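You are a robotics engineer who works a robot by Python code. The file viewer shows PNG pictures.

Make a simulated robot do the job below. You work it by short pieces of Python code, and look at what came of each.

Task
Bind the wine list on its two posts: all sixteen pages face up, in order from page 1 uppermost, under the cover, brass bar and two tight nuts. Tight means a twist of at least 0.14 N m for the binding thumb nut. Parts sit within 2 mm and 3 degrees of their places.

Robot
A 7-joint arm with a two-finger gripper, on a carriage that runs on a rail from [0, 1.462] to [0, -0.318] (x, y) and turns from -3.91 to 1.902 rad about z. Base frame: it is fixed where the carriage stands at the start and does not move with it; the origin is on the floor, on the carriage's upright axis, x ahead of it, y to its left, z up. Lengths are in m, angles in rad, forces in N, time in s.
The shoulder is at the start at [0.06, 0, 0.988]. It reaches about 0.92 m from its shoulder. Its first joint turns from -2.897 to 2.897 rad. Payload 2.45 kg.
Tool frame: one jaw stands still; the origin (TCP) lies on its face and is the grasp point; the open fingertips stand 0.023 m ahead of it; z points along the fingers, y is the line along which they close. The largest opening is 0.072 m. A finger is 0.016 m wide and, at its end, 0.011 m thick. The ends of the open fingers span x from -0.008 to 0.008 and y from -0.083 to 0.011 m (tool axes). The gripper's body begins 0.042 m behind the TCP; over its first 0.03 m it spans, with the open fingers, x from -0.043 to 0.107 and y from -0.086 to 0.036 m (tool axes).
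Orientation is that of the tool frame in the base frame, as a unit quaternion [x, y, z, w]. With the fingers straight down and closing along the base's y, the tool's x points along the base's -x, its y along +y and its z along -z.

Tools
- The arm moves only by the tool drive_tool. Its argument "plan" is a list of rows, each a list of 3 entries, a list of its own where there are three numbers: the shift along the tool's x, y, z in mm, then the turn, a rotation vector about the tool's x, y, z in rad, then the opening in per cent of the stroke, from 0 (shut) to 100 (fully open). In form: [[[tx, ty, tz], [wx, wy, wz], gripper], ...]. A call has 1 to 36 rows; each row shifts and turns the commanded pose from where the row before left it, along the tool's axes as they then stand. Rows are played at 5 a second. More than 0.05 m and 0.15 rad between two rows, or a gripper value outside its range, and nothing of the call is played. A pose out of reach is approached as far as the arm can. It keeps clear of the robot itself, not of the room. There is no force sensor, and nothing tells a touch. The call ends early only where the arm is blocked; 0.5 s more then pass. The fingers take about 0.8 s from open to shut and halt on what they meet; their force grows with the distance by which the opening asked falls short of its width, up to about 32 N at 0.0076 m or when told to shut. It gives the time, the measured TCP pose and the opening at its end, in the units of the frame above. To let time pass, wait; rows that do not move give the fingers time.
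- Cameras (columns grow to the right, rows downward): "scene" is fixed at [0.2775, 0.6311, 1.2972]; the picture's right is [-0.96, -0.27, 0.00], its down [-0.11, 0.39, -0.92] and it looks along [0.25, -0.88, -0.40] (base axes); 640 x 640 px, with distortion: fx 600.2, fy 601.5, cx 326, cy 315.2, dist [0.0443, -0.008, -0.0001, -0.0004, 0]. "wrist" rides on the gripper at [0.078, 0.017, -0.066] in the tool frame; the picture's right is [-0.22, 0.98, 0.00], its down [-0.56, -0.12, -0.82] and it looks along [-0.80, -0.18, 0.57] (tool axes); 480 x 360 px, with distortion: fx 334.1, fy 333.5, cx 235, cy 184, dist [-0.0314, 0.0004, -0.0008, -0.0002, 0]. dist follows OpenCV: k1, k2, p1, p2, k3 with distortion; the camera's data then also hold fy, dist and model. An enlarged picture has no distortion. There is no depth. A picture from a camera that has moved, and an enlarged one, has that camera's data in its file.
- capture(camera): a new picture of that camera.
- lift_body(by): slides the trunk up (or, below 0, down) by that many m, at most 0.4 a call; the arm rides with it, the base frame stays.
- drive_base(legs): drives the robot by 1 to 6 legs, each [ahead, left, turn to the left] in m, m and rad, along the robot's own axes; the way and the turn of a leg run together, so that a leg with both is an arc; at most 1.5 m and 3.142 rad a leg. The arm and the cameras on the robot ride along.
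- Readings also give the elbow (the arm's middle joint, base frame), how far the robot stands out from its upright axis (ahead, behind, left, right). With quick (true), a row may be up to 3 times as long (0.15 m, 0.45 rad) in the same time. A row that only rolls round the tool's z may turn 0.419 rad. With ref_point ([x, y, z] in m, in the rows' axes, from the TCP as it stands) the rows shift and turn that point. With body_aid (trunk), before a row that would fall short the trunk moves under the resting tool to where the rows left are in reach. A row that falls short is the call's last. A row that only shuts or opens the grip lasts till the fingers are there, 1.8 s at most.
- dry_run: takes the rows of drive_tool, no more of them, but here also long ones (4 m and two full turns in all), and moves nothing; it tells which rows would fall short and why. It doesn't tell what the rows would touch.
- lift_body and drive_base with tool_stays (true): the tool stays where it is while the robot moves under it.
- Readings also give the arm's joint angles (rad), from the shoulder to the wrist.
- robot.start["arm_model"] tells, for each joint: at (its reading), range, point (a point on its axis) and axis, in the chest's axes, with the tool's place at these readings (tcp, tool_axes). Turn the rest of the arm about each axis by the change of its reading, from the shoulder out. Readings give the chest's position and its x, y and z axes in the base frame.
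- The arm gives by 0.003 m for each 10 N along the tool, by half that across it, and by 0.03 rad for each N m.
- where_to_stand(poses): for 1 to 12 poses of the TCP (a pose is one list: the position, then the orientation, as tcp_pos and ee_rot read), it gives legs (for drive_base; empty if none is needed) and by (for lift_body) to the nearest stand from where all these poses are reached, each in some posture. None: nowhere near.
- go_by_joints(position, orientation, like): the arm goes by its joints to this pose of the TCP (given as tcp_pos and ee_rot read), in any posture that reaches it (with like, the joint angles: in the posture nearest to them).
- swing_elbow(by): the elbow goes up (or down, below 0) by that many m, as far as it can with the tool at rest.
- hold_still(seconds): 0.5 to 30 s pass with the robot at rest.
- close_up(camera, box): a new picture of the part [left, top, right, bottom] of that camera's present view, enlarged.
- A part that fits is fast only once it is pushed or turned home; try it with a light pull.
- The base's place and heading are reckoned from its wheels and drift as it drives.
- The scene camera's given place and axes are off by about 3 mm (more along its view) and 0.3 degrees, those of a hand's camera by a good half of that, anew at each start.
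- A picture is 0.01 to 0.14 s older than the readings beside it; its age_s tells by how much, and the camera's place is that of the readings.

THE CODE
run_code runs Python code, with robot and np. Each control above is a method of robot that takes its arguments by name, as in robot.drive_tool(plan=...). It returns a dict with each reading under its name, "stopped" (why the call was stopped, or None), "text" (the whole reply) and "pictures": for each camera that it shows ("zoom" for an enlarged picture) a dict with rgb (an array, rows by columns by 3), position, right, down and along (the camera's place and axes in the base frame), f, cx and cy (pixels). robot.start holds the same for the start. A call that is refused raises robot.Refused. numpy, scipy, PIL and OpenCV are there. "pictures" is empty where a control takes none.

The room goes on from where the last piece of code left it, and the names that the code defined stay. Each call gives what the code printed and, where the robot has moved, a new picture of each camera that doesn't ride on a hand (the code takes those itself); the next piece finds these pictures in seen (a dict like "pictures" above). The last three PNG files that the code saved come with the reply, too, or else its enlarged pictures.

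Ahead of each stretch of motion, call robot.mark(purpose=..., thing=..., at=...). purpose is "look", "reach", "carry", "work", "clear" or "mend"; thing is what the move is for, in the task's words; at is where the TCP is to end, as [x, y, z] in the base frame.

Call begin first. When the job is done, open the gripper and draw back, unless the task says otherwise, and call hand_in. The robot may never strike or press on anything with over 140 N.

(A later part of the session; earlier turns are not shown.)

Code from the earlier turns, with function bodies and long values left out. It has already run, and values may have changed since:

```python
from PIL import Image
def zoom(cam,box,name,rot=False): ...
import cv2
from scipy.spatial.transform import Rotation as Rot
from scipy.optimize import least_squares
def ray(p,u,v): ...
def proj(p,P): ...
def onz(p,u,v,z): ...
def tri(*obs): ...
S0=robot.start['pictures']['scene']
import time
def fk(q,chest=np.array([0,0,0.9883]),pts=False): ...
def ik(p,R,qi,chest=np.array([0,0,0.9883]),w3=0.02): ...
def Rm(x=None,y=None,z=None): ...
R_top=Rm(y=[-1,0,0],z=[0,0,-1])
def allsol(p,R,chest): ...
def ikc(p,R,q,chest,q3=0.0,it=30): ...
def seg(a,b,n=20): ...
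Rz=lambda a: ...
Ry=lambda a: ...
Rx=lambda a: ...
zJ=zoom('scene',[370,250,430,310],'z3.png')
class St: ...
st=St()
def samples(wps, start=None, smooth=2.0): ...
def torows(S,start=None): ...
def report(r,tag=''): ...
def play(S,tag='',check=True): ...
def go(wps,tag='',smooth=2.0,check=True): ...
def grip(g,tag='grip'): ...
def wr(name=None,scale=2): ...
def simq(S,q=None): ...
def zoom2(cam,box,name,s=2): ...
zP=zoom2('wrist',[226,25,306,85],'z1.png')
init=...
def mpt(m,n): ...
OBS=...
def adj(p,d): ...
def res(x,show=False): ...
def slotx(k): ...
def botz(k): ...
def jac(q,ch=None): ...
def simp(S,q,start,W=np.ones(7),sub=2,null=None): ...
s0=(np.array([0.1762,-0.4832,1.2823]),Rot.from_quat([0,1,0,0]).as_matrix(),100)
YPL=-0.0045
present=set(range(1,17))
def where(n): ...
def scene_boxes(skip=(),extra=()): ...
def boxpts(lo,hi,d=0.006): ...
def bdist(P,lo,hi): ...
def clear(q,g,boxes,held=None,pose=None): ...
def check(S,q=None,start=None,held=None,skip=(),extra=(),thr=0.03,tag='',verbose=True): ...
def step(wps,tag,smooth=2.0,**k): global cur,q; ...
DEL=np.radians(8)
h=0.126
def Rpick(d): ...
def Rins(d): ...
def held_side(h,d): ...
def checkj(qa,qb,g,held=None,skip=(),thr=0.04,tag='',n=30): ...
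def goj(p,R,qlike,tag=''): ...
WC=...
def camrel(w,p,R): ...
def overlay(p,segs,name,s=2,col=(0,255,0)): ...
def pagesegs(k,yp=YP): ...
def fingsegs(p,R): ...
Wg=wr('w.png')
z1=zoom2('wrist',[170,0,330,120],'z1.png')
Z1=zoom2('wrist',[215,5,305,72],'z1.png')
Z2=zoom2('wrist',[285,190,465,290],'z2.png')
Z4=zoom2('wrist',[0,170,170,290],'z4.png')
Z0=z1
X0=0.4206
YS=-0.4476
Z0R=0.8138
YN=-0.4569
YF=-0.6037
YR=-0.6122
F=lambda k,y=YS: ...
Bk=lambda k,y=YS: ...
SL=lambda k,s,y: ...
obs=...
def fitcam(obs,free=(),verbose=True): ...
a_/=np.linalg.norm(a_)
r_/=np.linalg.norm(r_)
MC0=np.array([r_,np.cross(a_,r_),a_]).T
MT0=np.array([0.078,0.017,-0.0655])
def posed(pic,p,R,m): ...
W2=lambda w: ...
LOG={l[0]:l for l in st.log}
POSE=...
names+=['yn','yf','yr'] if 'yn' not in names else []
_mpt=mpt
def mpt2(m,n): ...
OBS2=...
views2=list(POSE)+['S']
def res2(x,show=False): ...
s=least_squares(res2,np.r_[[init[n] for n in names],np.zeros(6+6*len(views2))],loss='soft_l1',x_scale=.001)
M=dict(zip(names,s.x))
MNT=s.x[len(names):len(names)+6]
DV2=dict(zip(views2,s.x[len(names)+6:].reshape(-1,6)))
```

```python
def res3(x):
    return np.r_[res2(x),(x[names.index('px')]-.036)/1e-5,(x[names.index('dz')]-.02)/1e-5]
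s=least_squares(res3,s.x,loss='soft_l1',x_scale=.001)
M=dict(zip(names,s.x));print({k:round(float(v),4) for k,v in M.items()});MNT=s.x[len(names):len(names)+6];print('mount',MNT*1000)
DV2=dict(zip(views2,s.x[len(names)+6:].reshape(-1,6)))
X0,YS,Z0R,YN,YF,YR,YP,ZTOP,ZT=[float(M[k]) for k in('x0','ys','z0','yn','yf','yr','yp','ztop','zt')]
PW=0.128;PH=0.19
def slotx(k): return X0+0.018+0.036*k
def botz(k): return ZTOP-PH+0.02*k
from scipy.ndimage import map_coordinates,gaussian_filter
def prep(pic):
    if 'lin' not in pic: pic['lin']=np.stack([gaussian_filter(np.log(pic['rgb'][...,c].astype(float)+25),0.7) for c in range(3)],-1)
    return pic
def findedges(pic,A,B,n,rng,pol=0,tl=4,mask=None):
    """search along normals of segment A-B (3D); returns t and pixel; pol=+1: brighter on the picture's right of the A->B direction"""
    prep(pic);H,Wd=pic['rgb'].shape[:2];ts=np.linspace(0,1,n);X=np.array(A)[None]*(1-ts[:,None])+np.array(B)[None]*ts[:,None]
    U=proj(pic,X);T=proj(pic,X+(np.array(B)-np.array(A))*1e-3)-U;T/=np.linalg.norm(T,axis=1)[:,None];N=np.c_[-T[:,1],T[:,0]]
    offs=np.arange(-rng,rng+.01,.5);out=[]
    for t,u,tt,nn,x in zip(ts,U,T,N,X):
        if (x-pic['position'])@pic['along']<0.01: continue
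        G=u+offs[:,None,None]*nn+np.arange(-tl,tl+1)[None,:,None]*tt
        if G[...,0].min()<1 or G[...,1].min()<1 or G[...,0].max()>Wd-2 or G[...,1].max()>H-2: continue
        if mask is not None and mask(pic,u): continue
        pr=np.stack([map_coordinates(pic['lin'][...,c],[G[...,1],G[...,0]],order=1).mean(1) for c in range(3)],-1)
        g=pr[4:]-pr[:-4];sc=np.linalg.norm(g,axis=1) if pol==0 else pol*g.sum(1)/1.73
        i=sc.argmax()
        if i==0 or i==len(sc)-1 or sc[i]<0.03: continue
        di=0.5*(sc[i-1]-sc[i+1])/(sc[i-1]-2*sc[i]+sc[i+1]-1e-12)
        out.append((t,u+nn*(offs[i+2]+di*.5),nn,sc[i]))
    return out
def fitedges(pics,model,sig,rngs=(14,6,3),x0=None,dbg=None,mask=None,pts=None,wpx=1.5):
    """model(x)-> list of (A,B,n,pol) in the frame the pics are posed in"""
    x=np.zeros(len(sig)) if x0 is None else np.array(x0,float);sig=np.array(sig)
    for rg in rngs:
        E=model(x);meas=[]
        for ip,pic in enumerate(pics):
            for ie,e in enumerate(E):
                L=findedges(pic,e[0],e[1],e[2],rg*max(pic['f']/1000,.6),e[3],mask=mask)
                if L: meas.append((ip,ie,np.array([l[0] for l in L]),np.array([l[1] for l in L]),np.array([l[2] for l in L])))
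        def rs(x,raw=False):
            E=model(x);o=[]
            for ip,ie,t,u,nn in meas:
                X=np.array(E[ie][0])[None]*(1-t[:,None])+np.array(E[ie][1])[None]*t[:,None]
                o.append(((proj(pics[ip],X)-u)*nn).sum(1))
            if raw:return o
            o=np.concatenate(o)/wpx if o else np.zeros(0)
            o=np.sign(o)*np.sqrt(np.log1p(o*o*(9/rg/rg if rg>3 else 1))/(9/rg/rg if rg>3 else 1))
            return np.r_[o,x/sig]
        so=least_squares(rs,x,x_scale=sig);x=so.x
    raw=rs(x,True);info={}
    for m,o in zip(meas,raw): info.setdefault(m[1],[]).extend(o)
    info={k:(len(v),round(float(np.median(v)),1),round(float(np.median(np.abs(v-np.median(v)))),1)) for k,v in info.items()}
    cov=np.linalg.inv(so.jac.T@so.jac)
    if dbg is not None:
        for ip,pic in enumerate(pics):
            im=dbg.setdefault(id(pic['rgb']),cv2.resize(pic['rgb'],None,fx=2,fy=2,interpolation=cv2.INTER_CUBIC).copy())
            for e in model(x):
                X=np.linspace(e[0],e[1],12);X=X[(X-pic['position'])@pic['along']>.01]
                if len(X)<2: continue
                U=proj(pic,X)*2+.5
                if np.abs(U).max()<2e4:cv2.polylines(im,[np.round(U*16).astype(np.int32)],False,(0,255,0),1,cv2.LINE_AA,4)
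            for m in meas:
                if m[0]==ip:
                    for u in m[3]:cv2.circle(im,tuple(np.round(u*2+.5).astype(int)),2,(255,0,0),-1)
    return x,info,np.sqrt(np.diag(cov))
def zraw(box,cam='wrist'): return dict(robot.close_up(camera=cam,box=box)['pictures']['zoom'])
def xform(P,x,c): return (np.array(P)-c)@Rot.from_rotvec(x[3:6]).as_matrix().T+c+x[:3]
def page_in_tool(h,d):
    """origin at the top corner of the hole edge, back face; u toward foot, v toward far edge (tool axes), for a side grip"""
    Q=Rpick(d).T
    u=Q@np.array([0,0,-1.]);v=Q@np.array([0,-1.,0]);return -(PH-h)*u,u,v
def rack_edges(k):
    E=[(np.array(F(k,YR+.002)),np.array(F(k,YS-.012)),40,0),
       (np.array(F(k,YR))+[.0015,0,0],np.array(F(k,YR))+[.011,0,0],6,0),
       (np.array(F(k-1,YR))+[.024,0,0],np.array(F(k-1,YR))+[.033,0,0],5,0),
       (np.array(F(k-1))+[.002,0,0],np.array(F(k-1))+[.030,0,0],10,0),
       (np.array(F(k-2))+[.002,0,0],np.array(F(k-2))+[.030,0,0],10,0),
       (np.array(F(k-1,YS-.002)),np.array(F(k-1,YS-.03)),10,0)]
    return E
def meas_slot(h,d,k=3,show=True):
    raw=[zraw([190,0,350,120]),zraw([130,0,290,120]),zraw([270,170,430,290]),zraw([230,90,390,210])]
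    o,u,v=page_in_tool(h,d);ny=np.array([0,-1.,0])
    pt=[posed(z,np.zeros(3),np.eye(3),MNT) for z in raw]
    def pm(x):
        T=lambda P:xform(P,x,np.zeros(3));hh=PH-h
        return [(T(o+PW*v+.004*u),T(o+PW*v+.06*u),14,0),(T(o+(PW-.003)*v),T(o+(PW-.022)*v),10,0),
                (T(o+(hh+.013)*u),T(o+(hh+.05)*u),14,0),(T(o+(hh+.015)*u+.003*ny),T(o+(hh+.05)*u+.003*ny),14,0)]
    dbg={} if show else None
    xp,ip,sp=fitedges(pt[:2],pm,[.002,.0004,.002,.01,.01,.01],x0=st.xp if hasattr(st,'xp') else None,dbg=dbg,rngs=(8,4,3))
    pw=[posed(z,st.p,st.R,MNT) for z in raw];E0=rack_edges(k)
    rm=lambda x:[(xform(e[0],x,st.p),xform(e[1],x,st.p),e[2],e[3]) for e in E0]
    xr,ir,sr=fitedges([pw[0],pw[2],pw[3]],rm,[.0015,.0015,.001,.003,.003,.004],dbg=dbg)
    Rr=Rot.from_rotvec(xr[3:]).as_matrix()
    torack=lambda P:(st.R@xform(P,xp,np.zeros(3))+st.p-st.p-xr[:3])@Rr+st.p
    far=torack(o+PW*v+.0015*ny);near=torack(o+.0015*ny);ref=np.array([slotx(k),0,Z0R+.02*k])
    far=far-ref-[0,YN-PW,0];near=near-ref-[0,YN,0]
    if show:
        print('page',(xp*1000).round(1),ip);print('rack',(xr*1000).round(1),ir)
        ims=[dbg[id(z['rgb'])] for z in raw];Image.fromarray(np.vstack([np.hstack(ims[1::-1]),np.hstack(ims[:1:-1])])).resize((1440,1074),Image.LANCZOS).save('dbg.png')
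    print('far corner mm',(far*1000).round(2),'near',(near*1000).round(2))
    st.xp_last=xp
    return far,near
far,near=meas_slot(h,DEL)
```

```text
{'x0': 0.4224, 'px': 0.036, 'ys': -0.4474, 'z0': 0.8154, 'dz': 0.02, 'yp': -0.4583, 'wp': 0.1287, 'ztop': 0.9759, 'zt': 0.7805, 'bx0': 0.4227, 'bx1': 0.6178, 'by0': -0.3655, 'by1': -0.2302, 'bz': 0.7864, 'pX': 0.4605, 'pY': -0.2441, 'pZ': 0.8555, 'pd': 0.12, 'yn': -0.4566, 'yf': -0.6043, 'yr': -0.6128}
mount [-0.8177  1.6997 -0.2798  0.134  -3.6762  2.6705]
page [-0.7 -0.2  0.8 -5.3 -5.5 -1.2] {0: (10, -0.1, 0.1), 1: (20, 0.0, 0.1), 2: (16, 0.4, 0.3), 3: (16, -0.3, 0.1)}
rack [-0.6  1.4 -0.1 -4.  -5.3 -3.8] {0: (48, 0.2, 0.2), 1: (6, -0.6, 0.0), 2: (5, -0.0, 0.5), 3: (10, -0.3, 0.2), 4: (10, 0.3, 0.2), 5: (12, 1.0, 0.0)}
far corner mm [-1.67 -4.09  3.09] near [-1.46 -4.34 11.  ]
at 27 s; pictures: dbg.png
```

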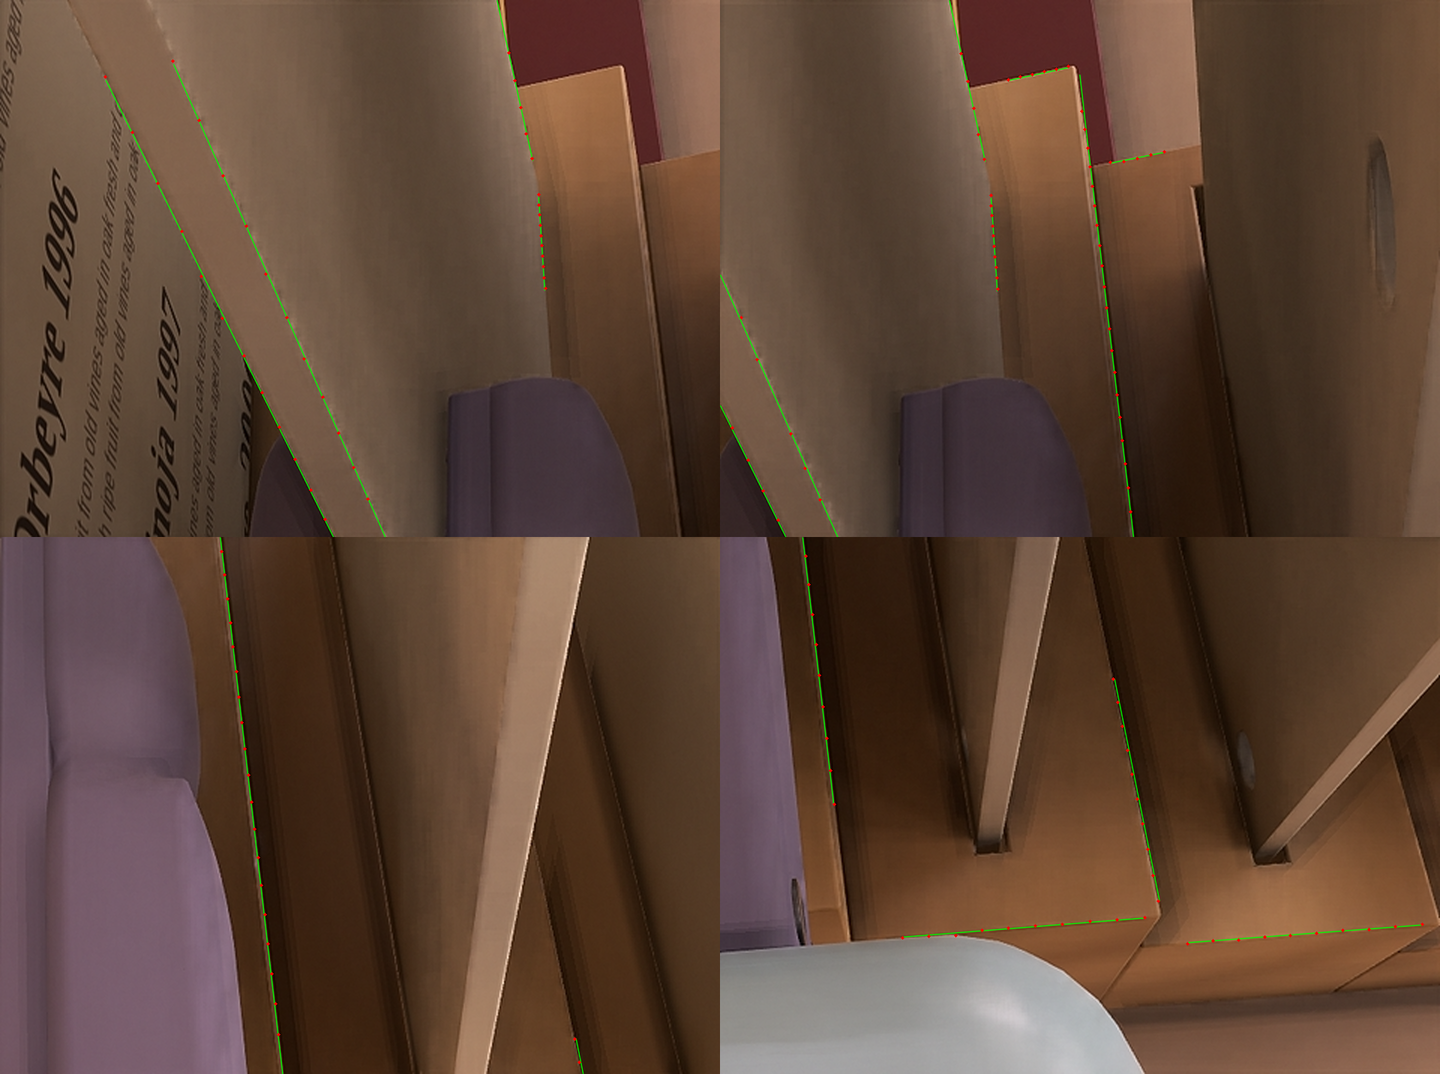

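```python
st.xp=st.xp_last
def nudge(dp,R=None,g=None,tag='nudge',n=1,sleep=0.4):
    p0,R0_=st.p.copy(),st.R.copy();R=st.R if R is None else R;g=st.g if g is None else g
    S=[(p,RR,g) for p,RR in seg((p0,R0_),(p0+np.array(dp),R),n)]
    r=play(S,tag,check=False);time.sleep(sleep);return r
nudge([0.00155,0,-0.001])
far,near=meas_slot(h,DEL)
Z3=zoom('scene',[330,245,380,295],'z3.png')
```

```text
nudge t 27.6 tcp [0.5454, -0.4638, 0.9504] err mm [-1.2 -1.   0.4] mrad [-5. -3.  1.] w 0.003 q [0.173, 0.981, -0.305, 1.758, -2.063, 1.211, -0.702] elb [ 0.41 -0.16  1.25] chz 1.0592 
page [-0.6 -0.2  0.8 -5.7 -5.2 -0.7] {0: (10, 0.1, 0.1), 1: (20, -0.0, 0.2), 2: (17, 0.2, 0.4), 3: (16, -0.2, 0.1)}
rack [-0.3  1.   0.  -2.8 -4.6 -3. ] {0: (50, 0.2, 0.1), 1: (6, -0.5, 0.0), 2: (5, 0.2, 0.3), 3: (8, -0.2, 0.1), 4: (9, 0.4, 0.2), 5: (12, 0.6, 0.0)}
far corner mm [-0.54 -3.86  2.27] near [-0.17 -4.09  9.98]
at 28 s; pictures: scene, dbg.png, z3.png
```

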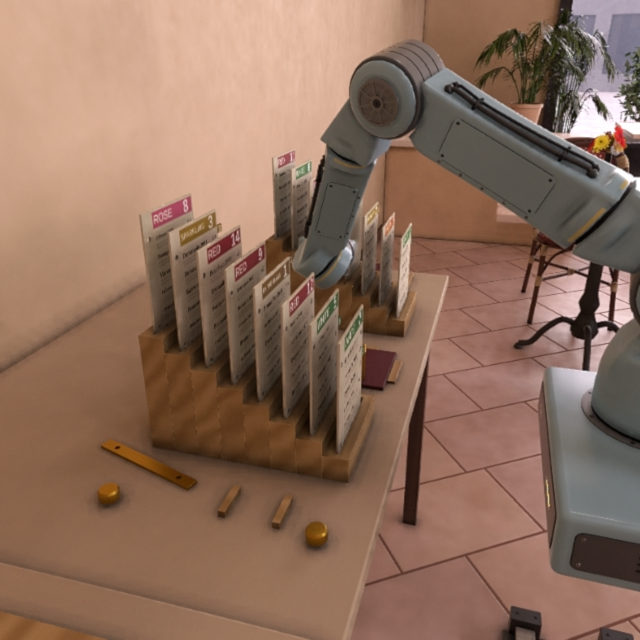

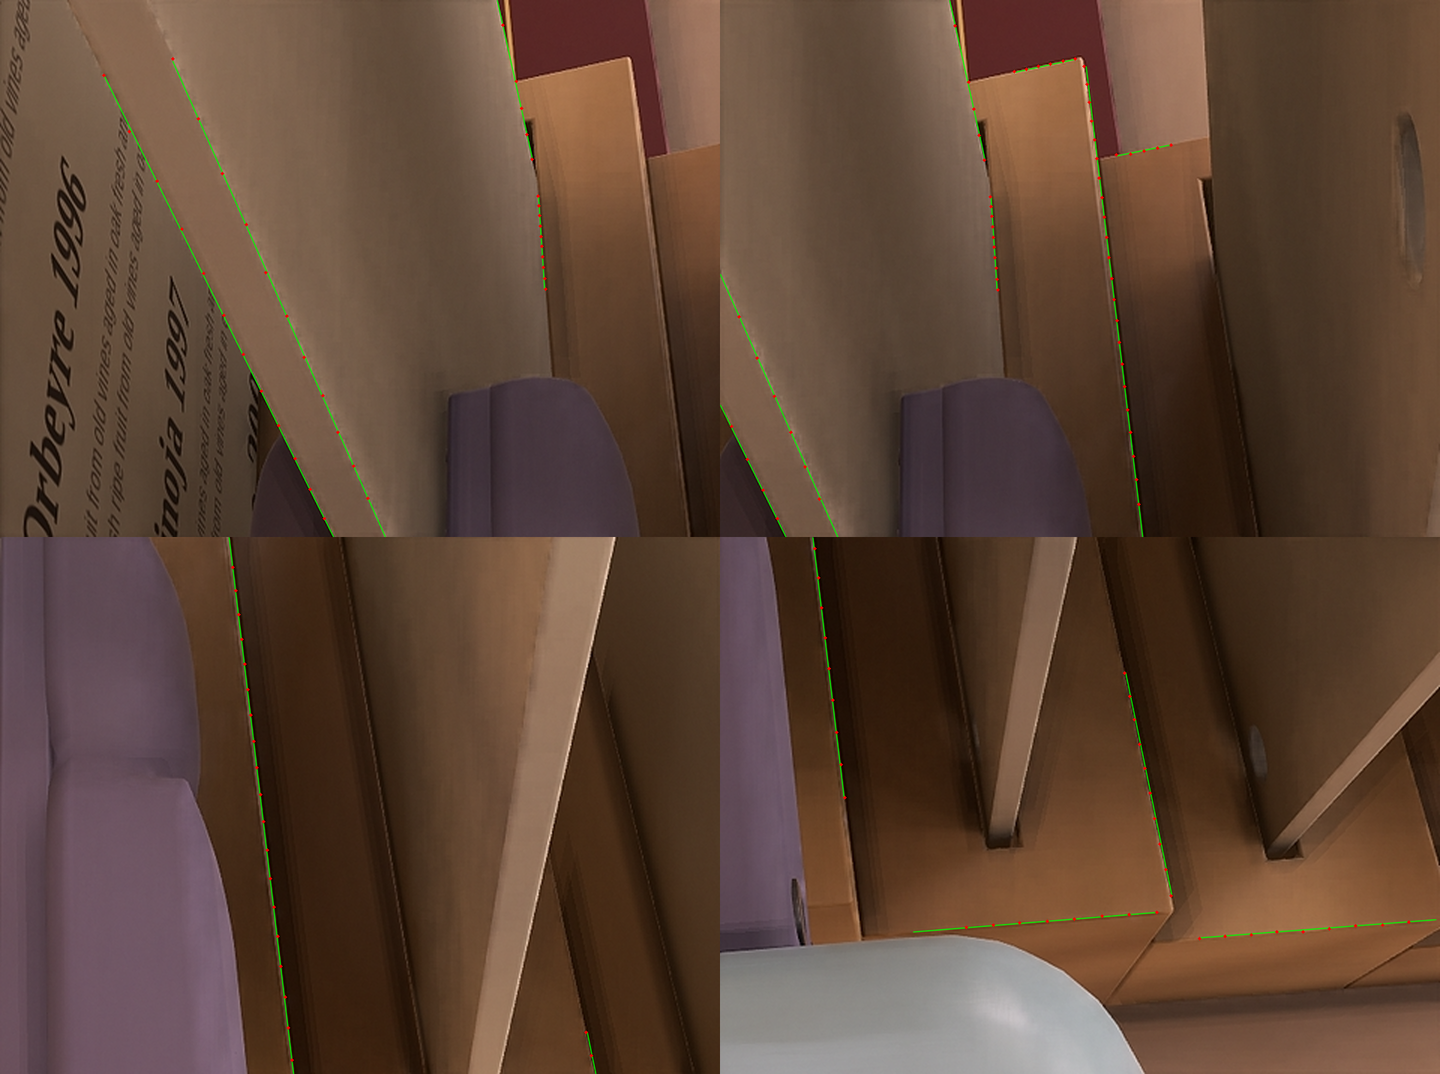

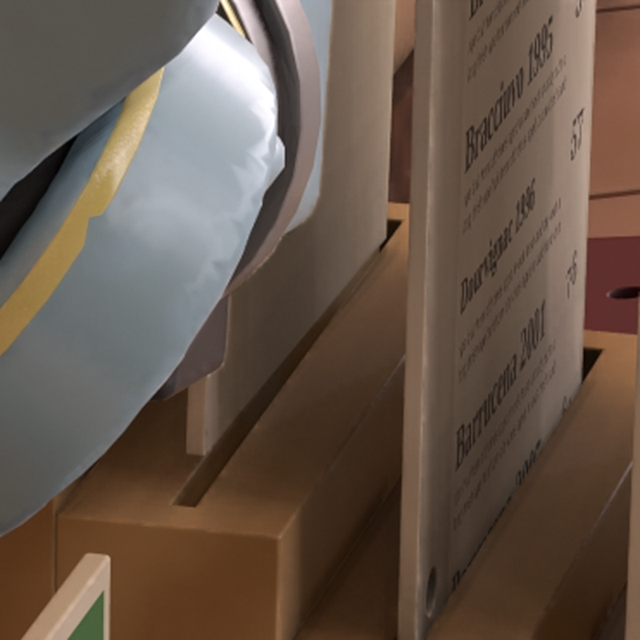

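```python
nudge([0.0003,0,-0.0055],n=3)
far,near=meas_slot(h,DEL)
Z3=zoom('scene',[330,245,380,295],'z3.png')
```

```text
nudge t 28.5 tcp [0.5459, -0.4628, 0.9446] err mm [-1.  -0.   0.1] mrad [-5. -1.  3.] w 0.003 q [0.175, 0.991, -0.305, 1.751, -2.063, 1.211, -0.696] elb [ 0.41 -0.16  1.25] chz 1.0592 
page [-0.6 -0.2  0.9 -5.9 -6.5 -1. ] {0: (12, 0.0, 0.1), 1: (20, 0.0, 0.2), 2: (17, 0.4, 0.2), 3: (15, -0.3, 0.1)}
rack [-0.8  1.4 -0.6 -1.7 -4.3 -3. ] {0: (49, 0.2, 0.1), 1: (6, -0.4, 0.0), 2: (5, 0.1, 0.2), 3: (10, -0.2, 0.1), 4: (9, 0.3, 0.2), 5: (12, 0.6, 0.0)}
far corner mm [ 0.37 -4.36 -2.65] near [ 0.74 -4.59  5.1 ]
at 29 s; pictures: scene, dbg.png, z3.png
```

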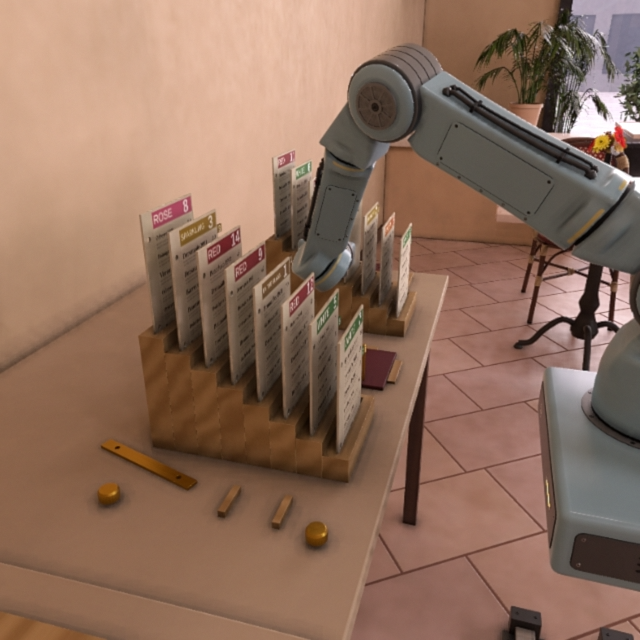

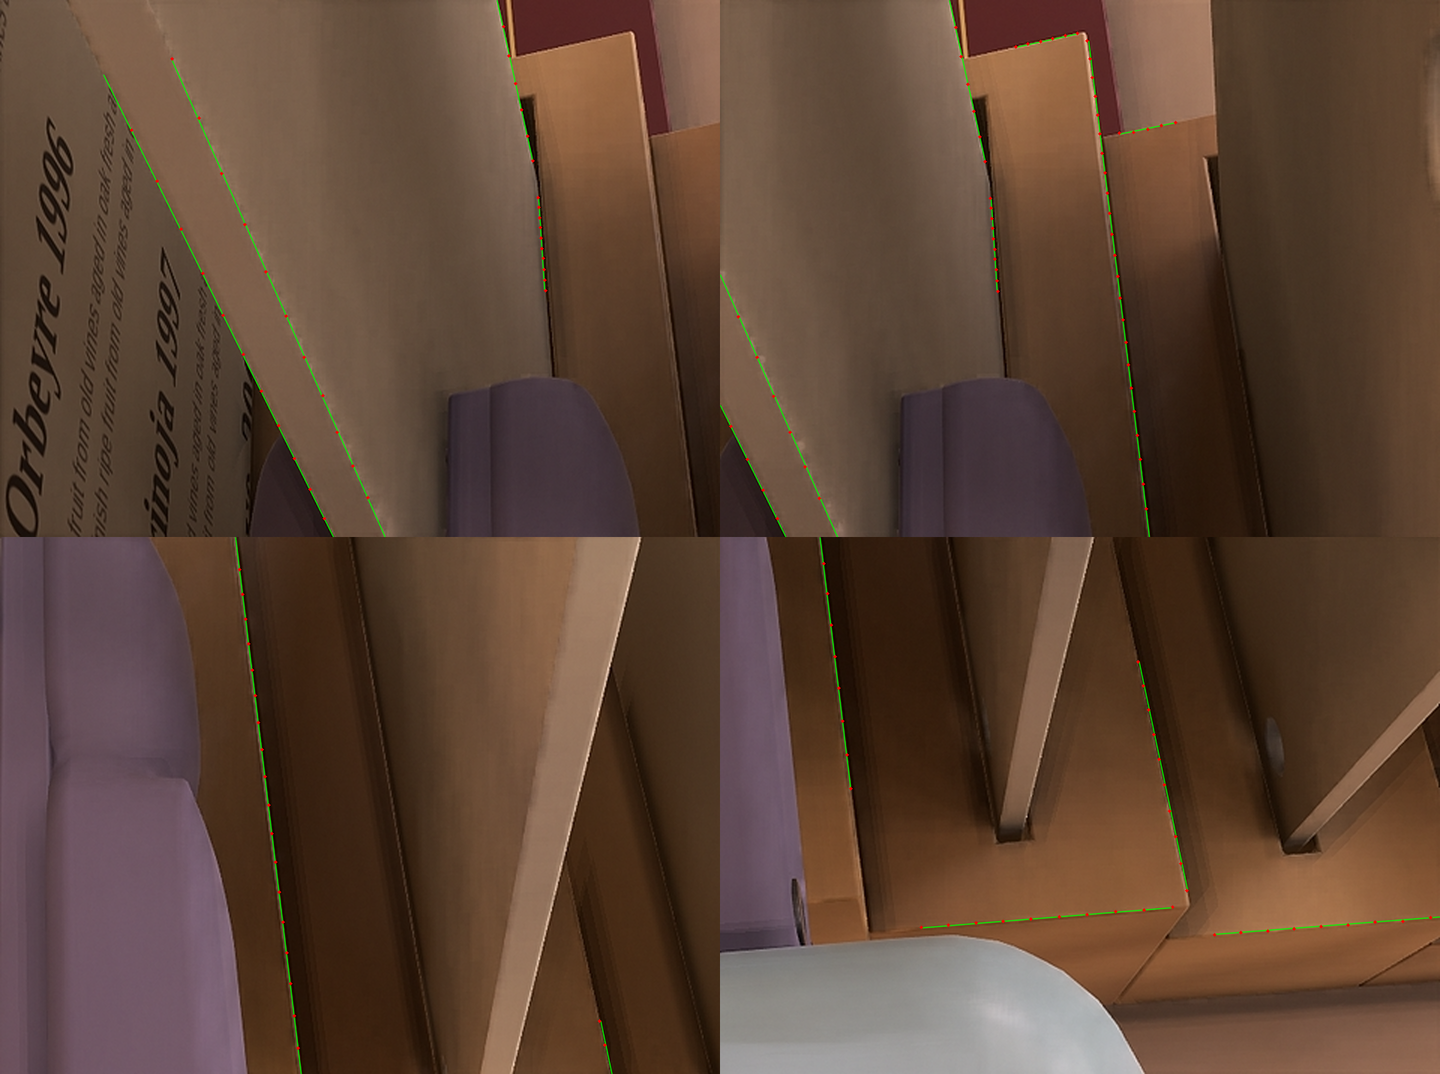

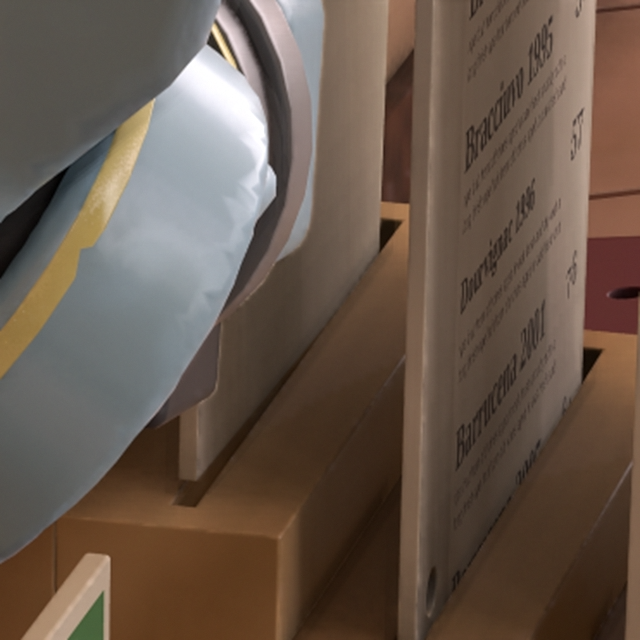

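```python
tilt=np.arctan2(near[2]-far[2],PW)
p0=st.p.copy()
S=samples([(p0+[-.0004,0,-.010],st.R,0,.004),(p0+[-.0005,-.006-near[1]+(PH-h)*tilt,-.028-near[2]],Rx(-tilt)@st.R,0,.007)],smooth=1.0)
check(S,skip=(16,));play(S,'insert');time.sleep(.3)
Wi=wr('w.png');Z3=zoom('scene',[290,220,400,330],'z3.png')
far,near=meas_slot(h,DEL)
```

```text
7 rows q [ 0.15  1.09 -0.32  1.72 -2.09  1.27 -0.64] lim j5 0.77 |j6|min 1.21 vmax 0.02 {'fix': (18, 'p2', 6), 'mov': (11, 'rackR4', 6), 'body': (26, 'rackR6', 5)}
insert t 30.2 tcp [0.5474, -0.4607, 0.9123] err mm [ 1.  -0.4  0.9] mrad [ 2. -3.  3.] w 0.003 q [0.166, 1.084, -0.305, 1.724, -2.108, 1.286, -0.642] elb [ 0.43 -0.16  1.22] chz 1.0593 
page [ 0.1 -0.   0.4  1.1 -0.1  1. ] {0: (7, 0.1, 0.2), 2: (18, 0.0, 0.1), 3: (16, -0.1, 0.0)}
rack [-1.1  0.8 -1.7  0.5 -2.  -3.2] {0: (41, 0.1, 0.0), 3: (10, -0.1, 0.2), 4: (5, -0.1, 0.2), 5: (16, 0.1, 0.0)}
far corner mm [  1.19  -5.53 -25.15] near [  0.64  -5.53 -26.25]
at 30 s; pictures: scene, w.png, z3.png, dbg.png
```

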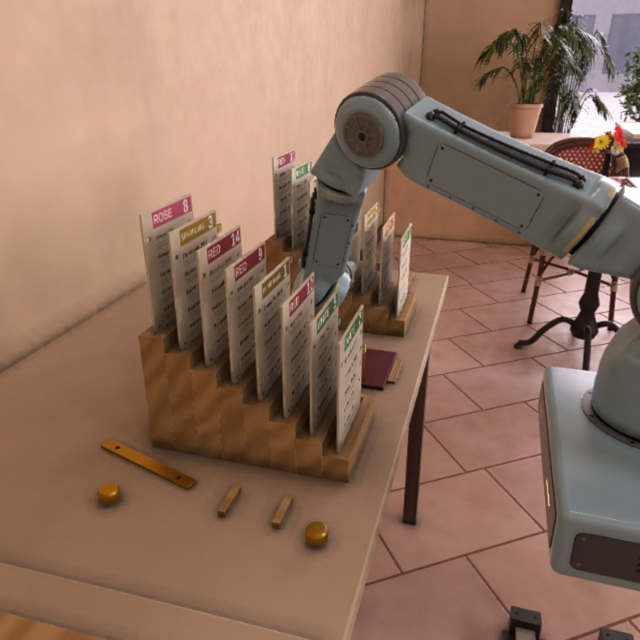

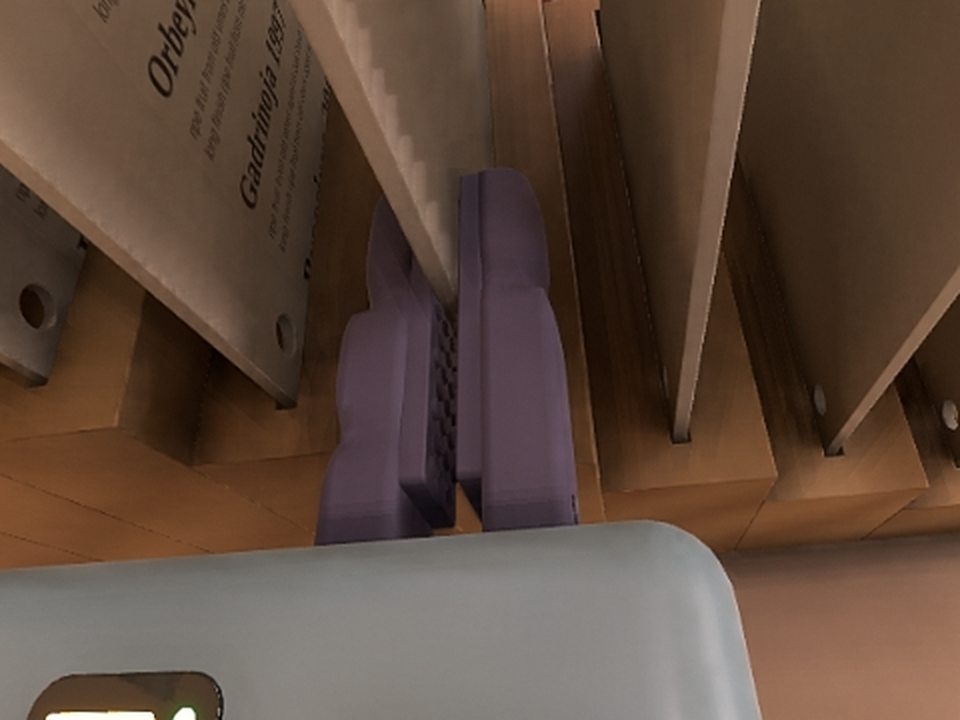

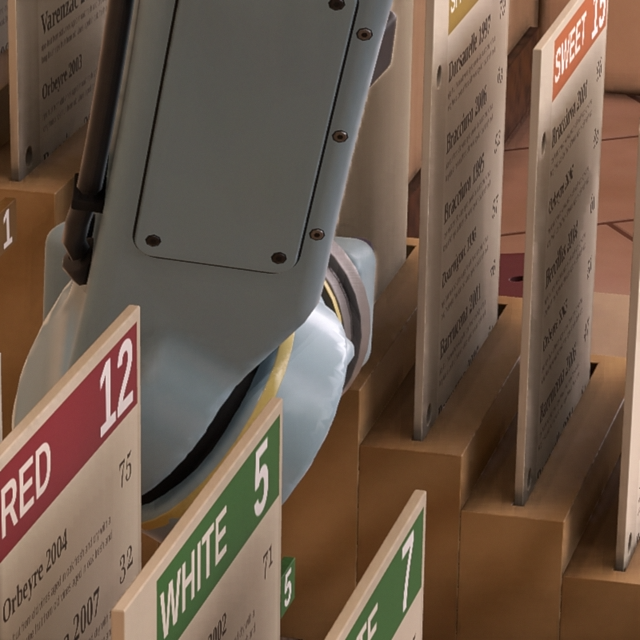

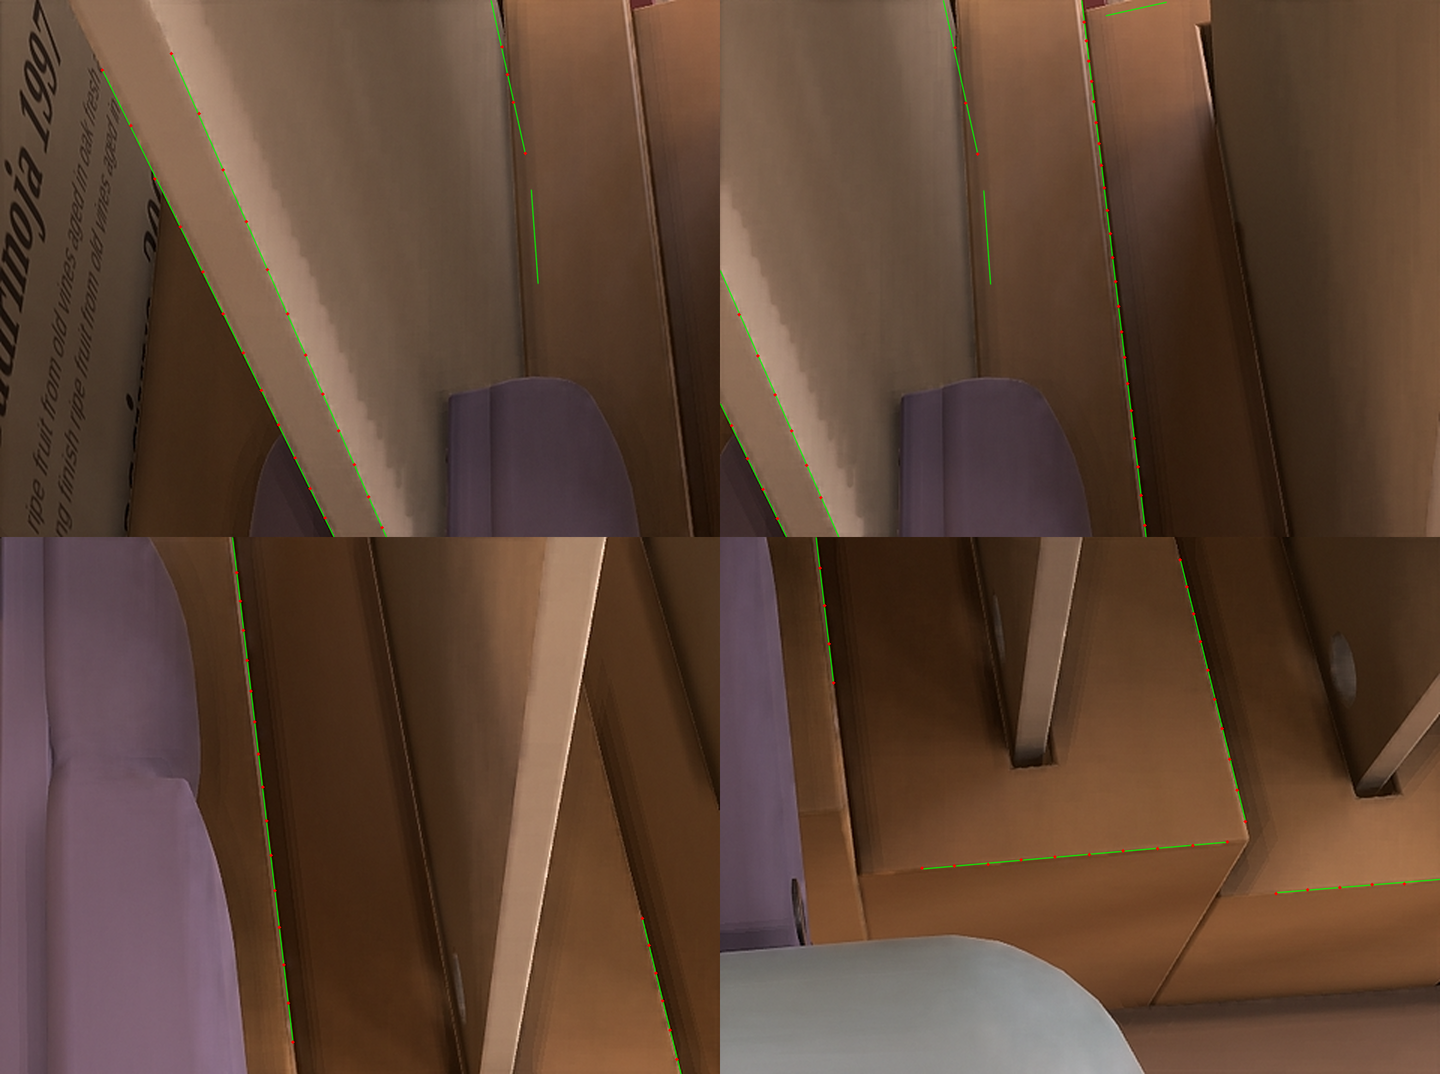

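```python
PX,PY,PZ,BZ=0.4605,-0.2441,0.8555,0.7864
st.stack=BZ
def scene_boxes(skip=(),extra=()):
    B={}
    B['table']=([0.374,-0.85,0.74],[1.09,0.6,ZT]);B['wall']=([1.09,-2,0],[1.3,2,3])
    for side,yp in(('R',YP),('L',YPL)):
        for k in range(8):
            B['rack%s%d'%(side,k)]=([slotx(k)-.018,yp-0.1545,ZT],[slotx(k)+.018,yp+0.011,Z0R+.02*k])
    for n in present:
        if n in skip: continue
        side,k=where(n);yp=YP if side=='R' else YPL
        B['p%d'%n]=([slotx(k)-.002,yp-0.143,botz(k)],[slotx(k)+.002,yp,botz(k)+.19])
    B['board']=([0.4227,-0.3655,ZT],[0.6178,-0.2302,BZ]);B['jig']=([0.408,-0.34,ZT],[0.423,-0.255,BZ-.001])
    if st.stack>BZ+.001:B['stack']=([0.425,-0.378,ZT],[0.616,-0.235,st.stack])
    for i in range(2):B['post%d'%i]=([PX-.003+.12*i,PY-.003,ZT],[PX+.003+.12*i,PY+.003,PZ])
    B['nutA']=([0.42,0.10,ZT],[0.45,0.13,0.80]);B['nutB']=([0.69,0.105,ZT],[0.72,0.135,0.80])
    B['cover']=([0.52,-0.84,ZT],[0.66,-0.63,0.805])
    for k,v in extra:B[k]=v
    for k in skip:B.pop(k,None)
    return list(B),np.array([v[0] for v in B.values()]),np.array([v[1] for v in B.values()])
XI=slotx(3)-0.0015;YE=YN-0.0055;YC=YE-PW/2;ZF=botz(3)+PH
def pivot_path(start=None,d=DEL):
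    p=st.p if start is None else start[0]
    return samples([([XI-.005,YE+.002,p[2]+.018],None,24,.025),([XI-.009,YE+.002,1.0],Rins(.4),30),([XI-.009,YE-.002,ZF+.007],Rins(.9)),([XI-.009,YE-.03,ZF+.010],R_top),([XI-.007,YC,ZF+.007],R_top,30,.025)],start=(p,st.R if start is None else start[1],22))
S=pivot_path()
FLIPBOX=[('flip',([XI-.001,YE-PW,botz(3)],[XI+.004,YE,ZF]))]
check(S,skip=(16,),extra=FLIPBOX,start=(st.p,st.R,22),thr=.012)
robot.mark(purpose='reach',thing='page 16',at=[XI,YC,ZF+.004])
play([(st.p.copy(),st.R.copy(),22)]+S,'pivot');time.sleep(.3)
Wt=wr('w.png');Z3=zoom('scene',[270,120,430,320],'z3.png')
```

```text
15 rows q [ 0.93  0.88  0.41  1.06 -0.77  1.5  -2.56] lim j7 0.44 |j6|min 0.91 vmax 0.22 {'fix': (1, 'flip', 0), 'mov': (7, 'p13', 14), 'body': (6, 'p10', 9)}
pivot t 34.1 tcp [0.5395, -0.5251, 1.0437] err mm [-0.4  1.   0.8] mrad [-1. -1. -1.] w 0.0221 q [0.916, 0.88, 0.389, 1.061, -0.745, 1.487, -2.562] elb [ 0.27 -0.35  1.29] chz 1.0593
at 34 s; pictures: scene, w.png, z3.png
```

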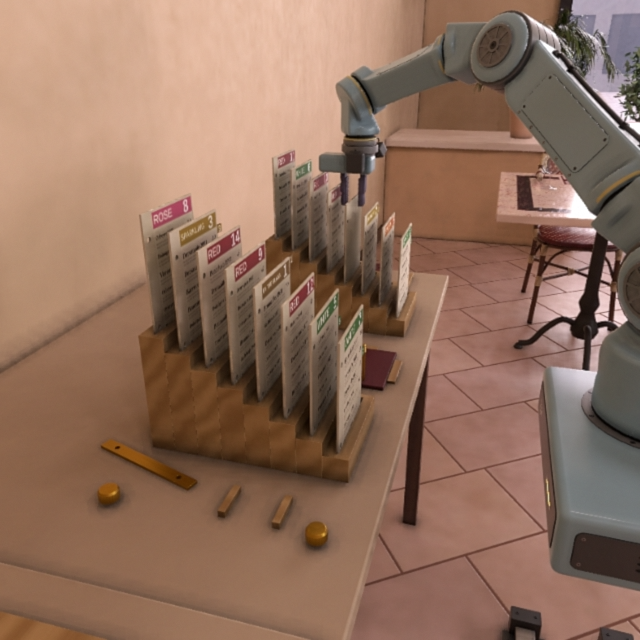

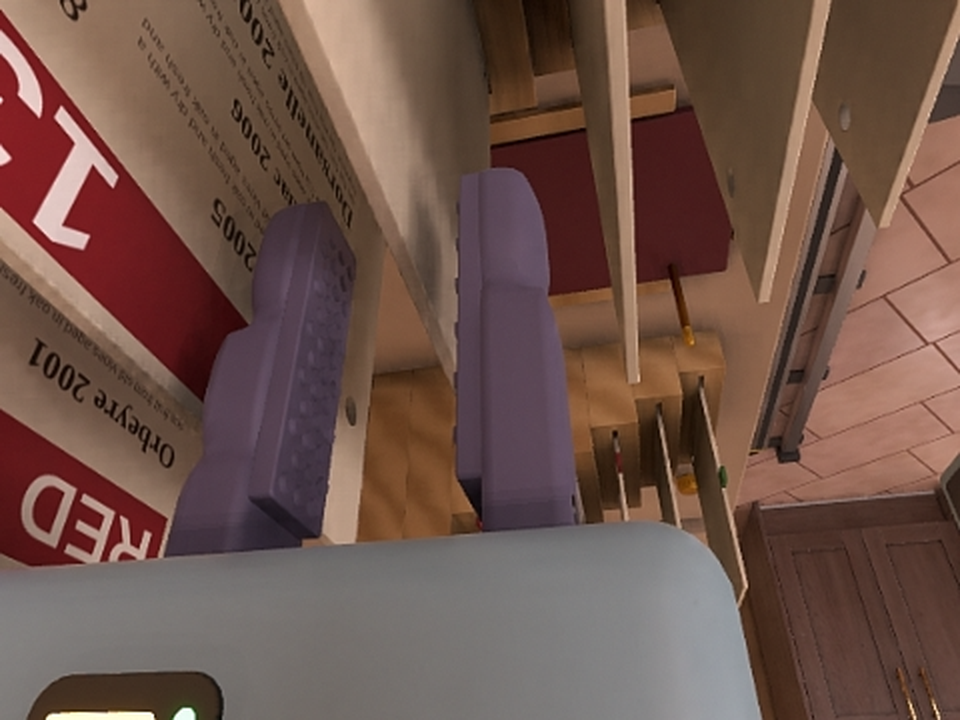

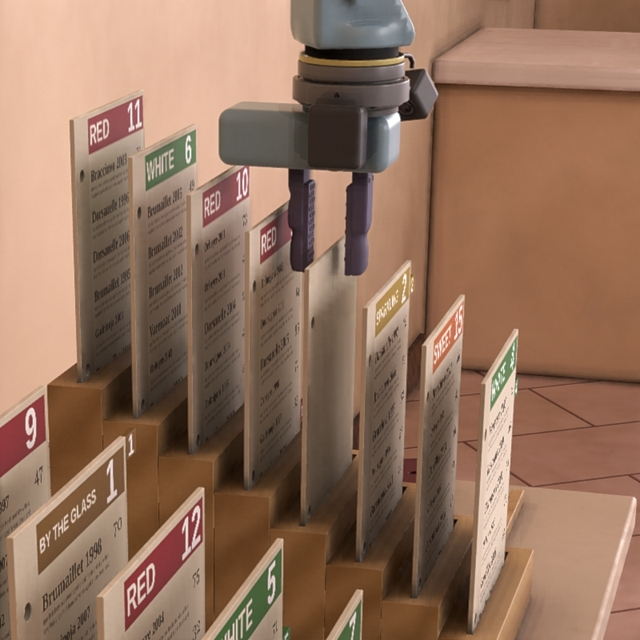

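```python
Wtp=posed(Wt,st.p,st.R,MNT)
sg=sum([pagesegs(k,YP) for k in (0,1,2,4)],[])+[(a,b,(255,0,255)) for a,b in pagesegs(3,YE)]
sg+=[(F(k),Bk(k),(0,255,255)) for k in range(4)]+[(F(k),F(k,YR),(0,255,255)) for k in range(4)]+[([PX+.12*i,PY,BZ],[PX+.12*i,PY,PZ],(0,255,255)) for i in range(2)]
bc=[[0.4227,-0.3655,BZ],[0.4227,-0.2302,BZ],[0.6178,-0.2302,BZ],[0.6178,-0.3655,BZ]];sg+=[(bc[i],bc[(i+1)%4],(0,255,255)) for i in range(4)]
overlay(Wtp,sg,'o.png')
T1=zoom2('wrist',[200,0,320,90],'z1.png')
T2=zoom2('wrist',[270,120,400,310],'z2.png')
```

```text
at 34 s; pictures: o.png, z1.png, z2.png
```

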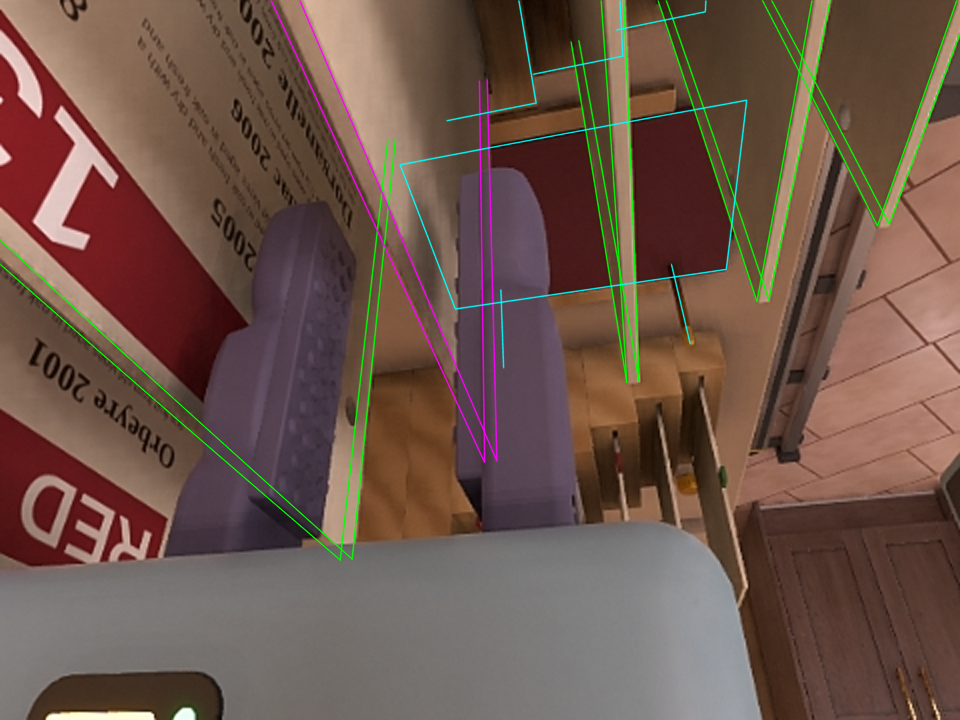

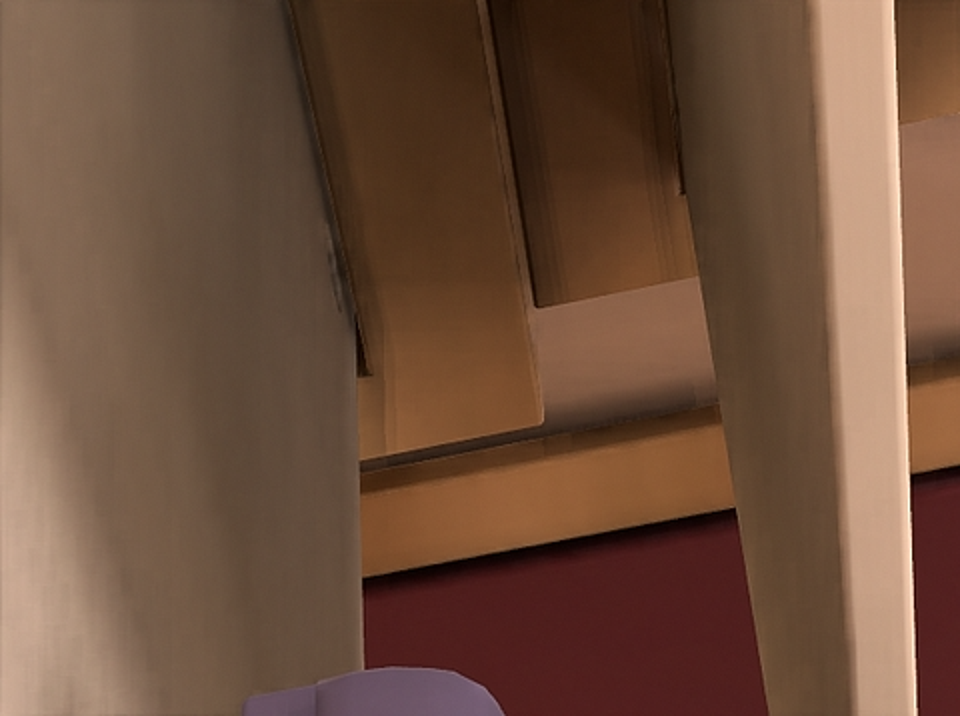

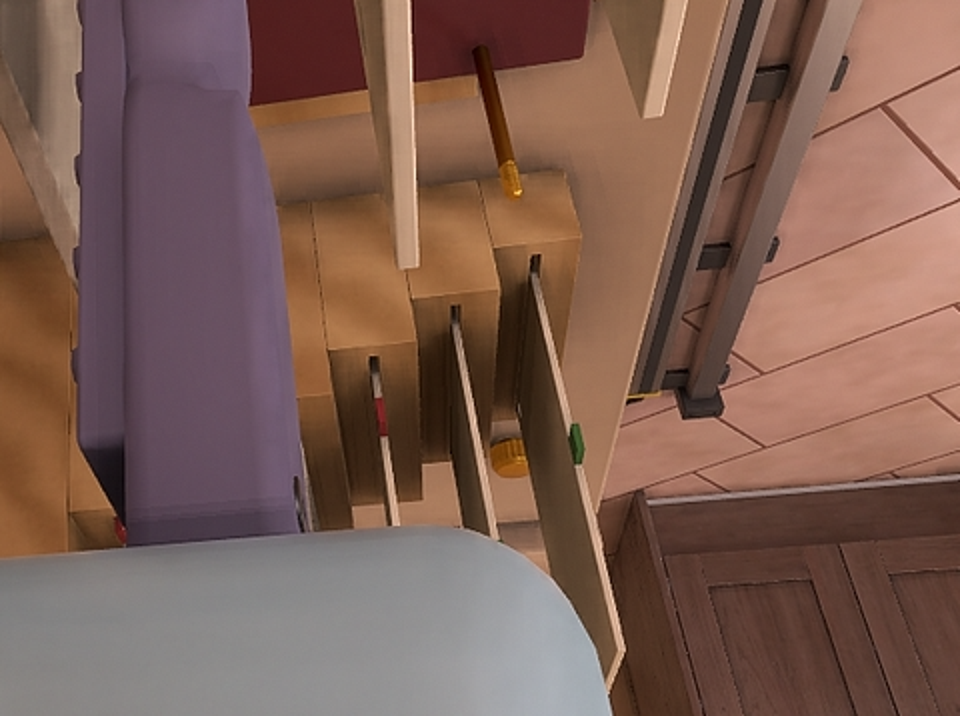

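```python
def onx(p,u,v,x):
    o,d=ray(p,u,v);return o+d*(x-o[0])/d[0]
T1p=posed(T1,st.p,st.R,MNT);T2p=posed(T2,st.p,st.R,MNT)
print('page edge/slot',onz(T1p,356,315,Z0R+.06),'slot end',onz(T1p,372,376,Z0R+.06),'F3',onz(T1p,543,423,Z0R+.06))
print('left rack far corners',onz(T2p,581,237,Z0R),onz(T2p,499,292,Z0R+.02),onz(T2p,416,342,Z0R+.04),'slot far end',onz(T2p,535,255,Z0R),onz(T2p,374,356,Z0R+.04),'near side',onz(T2p,422,500,Z0R+.04))
print('p7 top near corner',onz(T2p,607,690,ZTOP),'far',onz(T2p,621,650,ZTOP))
G=adj(posed(W2(Wg),*POSE['G'],MNT),DV2['G']);C=adj(posed(W2(WC),*POSE['C'],MNT),DV2['C'])
print('hole p15',onx(G,44,298,slotx(1)+.0015)-[0,YP,botz(1)+PH],onx(C,68,153,slotx(1)+.0015)-[0,YP,botz(1)+PH])
H4=adj(posed(Z4,*POSE['H'],MNT),DV2['H'])
for u,v in((468,188),(466,140),(470,236),(436,185),(501,190)):print('hole p10 low',onx(H4,u,v,slotx(5)-.0015)-[0,YP,botz(5)])
Sa=adj(S0,DV2['S']);z1a=adj(zoom('scene',[120,170,400,450],'z1.png'),DV2['S'])
print('left TL',[onz(z1a,u,v,ZTOP+.02*k) for (u,v,k) in ((499,389,0),(370,308,2),(241,222,4),(46,101,7))])
```

```text
page edge/slot [ 0.546  -0.4615  0.8754] slot end [ 0.5458 -0.4548  0.8754] F3 [ 0.5301 -0.446   0.8754]
left rack far corners [ 0.4224 -0.1504  0.8154] [ 0.4585 -0.1476  0.8354] [ 0.4946 -0.1494  0.8554] slot far end [ 0.4401 -0.1408  0.8154] [ 0.5117 -0.1416  0.8554] near side [0.4949 0.0149 0.8554]
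p7 top near corner [ 0.44   -0.0732  0.9759] far [ 0.4405 -0.1267  0.9759]
hole p15 [ 0.4779 -0.0105 -0.0349] [ 0.4779 -0.0101 -0.0351]
hole p10 low [ 0.6189 -0.0108  0.0351]
hole p10 low [ 0.6189 -0.0144  0.0362]
hole p10 low [ 0.6189 -0.0071  0.034 ]
hole p10 low [ 0.6189 -0.0096  0.0387]
hole p10 low [ 0.6189 -0.012   0.0312]
left TL [array([ 0.4432, -0.0055,  0.9759]), array([ 0.5141, -0.0023,  1.0159]), array([ 0.5881, -0.0062,  1.0559]), array([ 0.6953, -0.0006,  1.1159])]
at 34 s; pictures: z1.png
```

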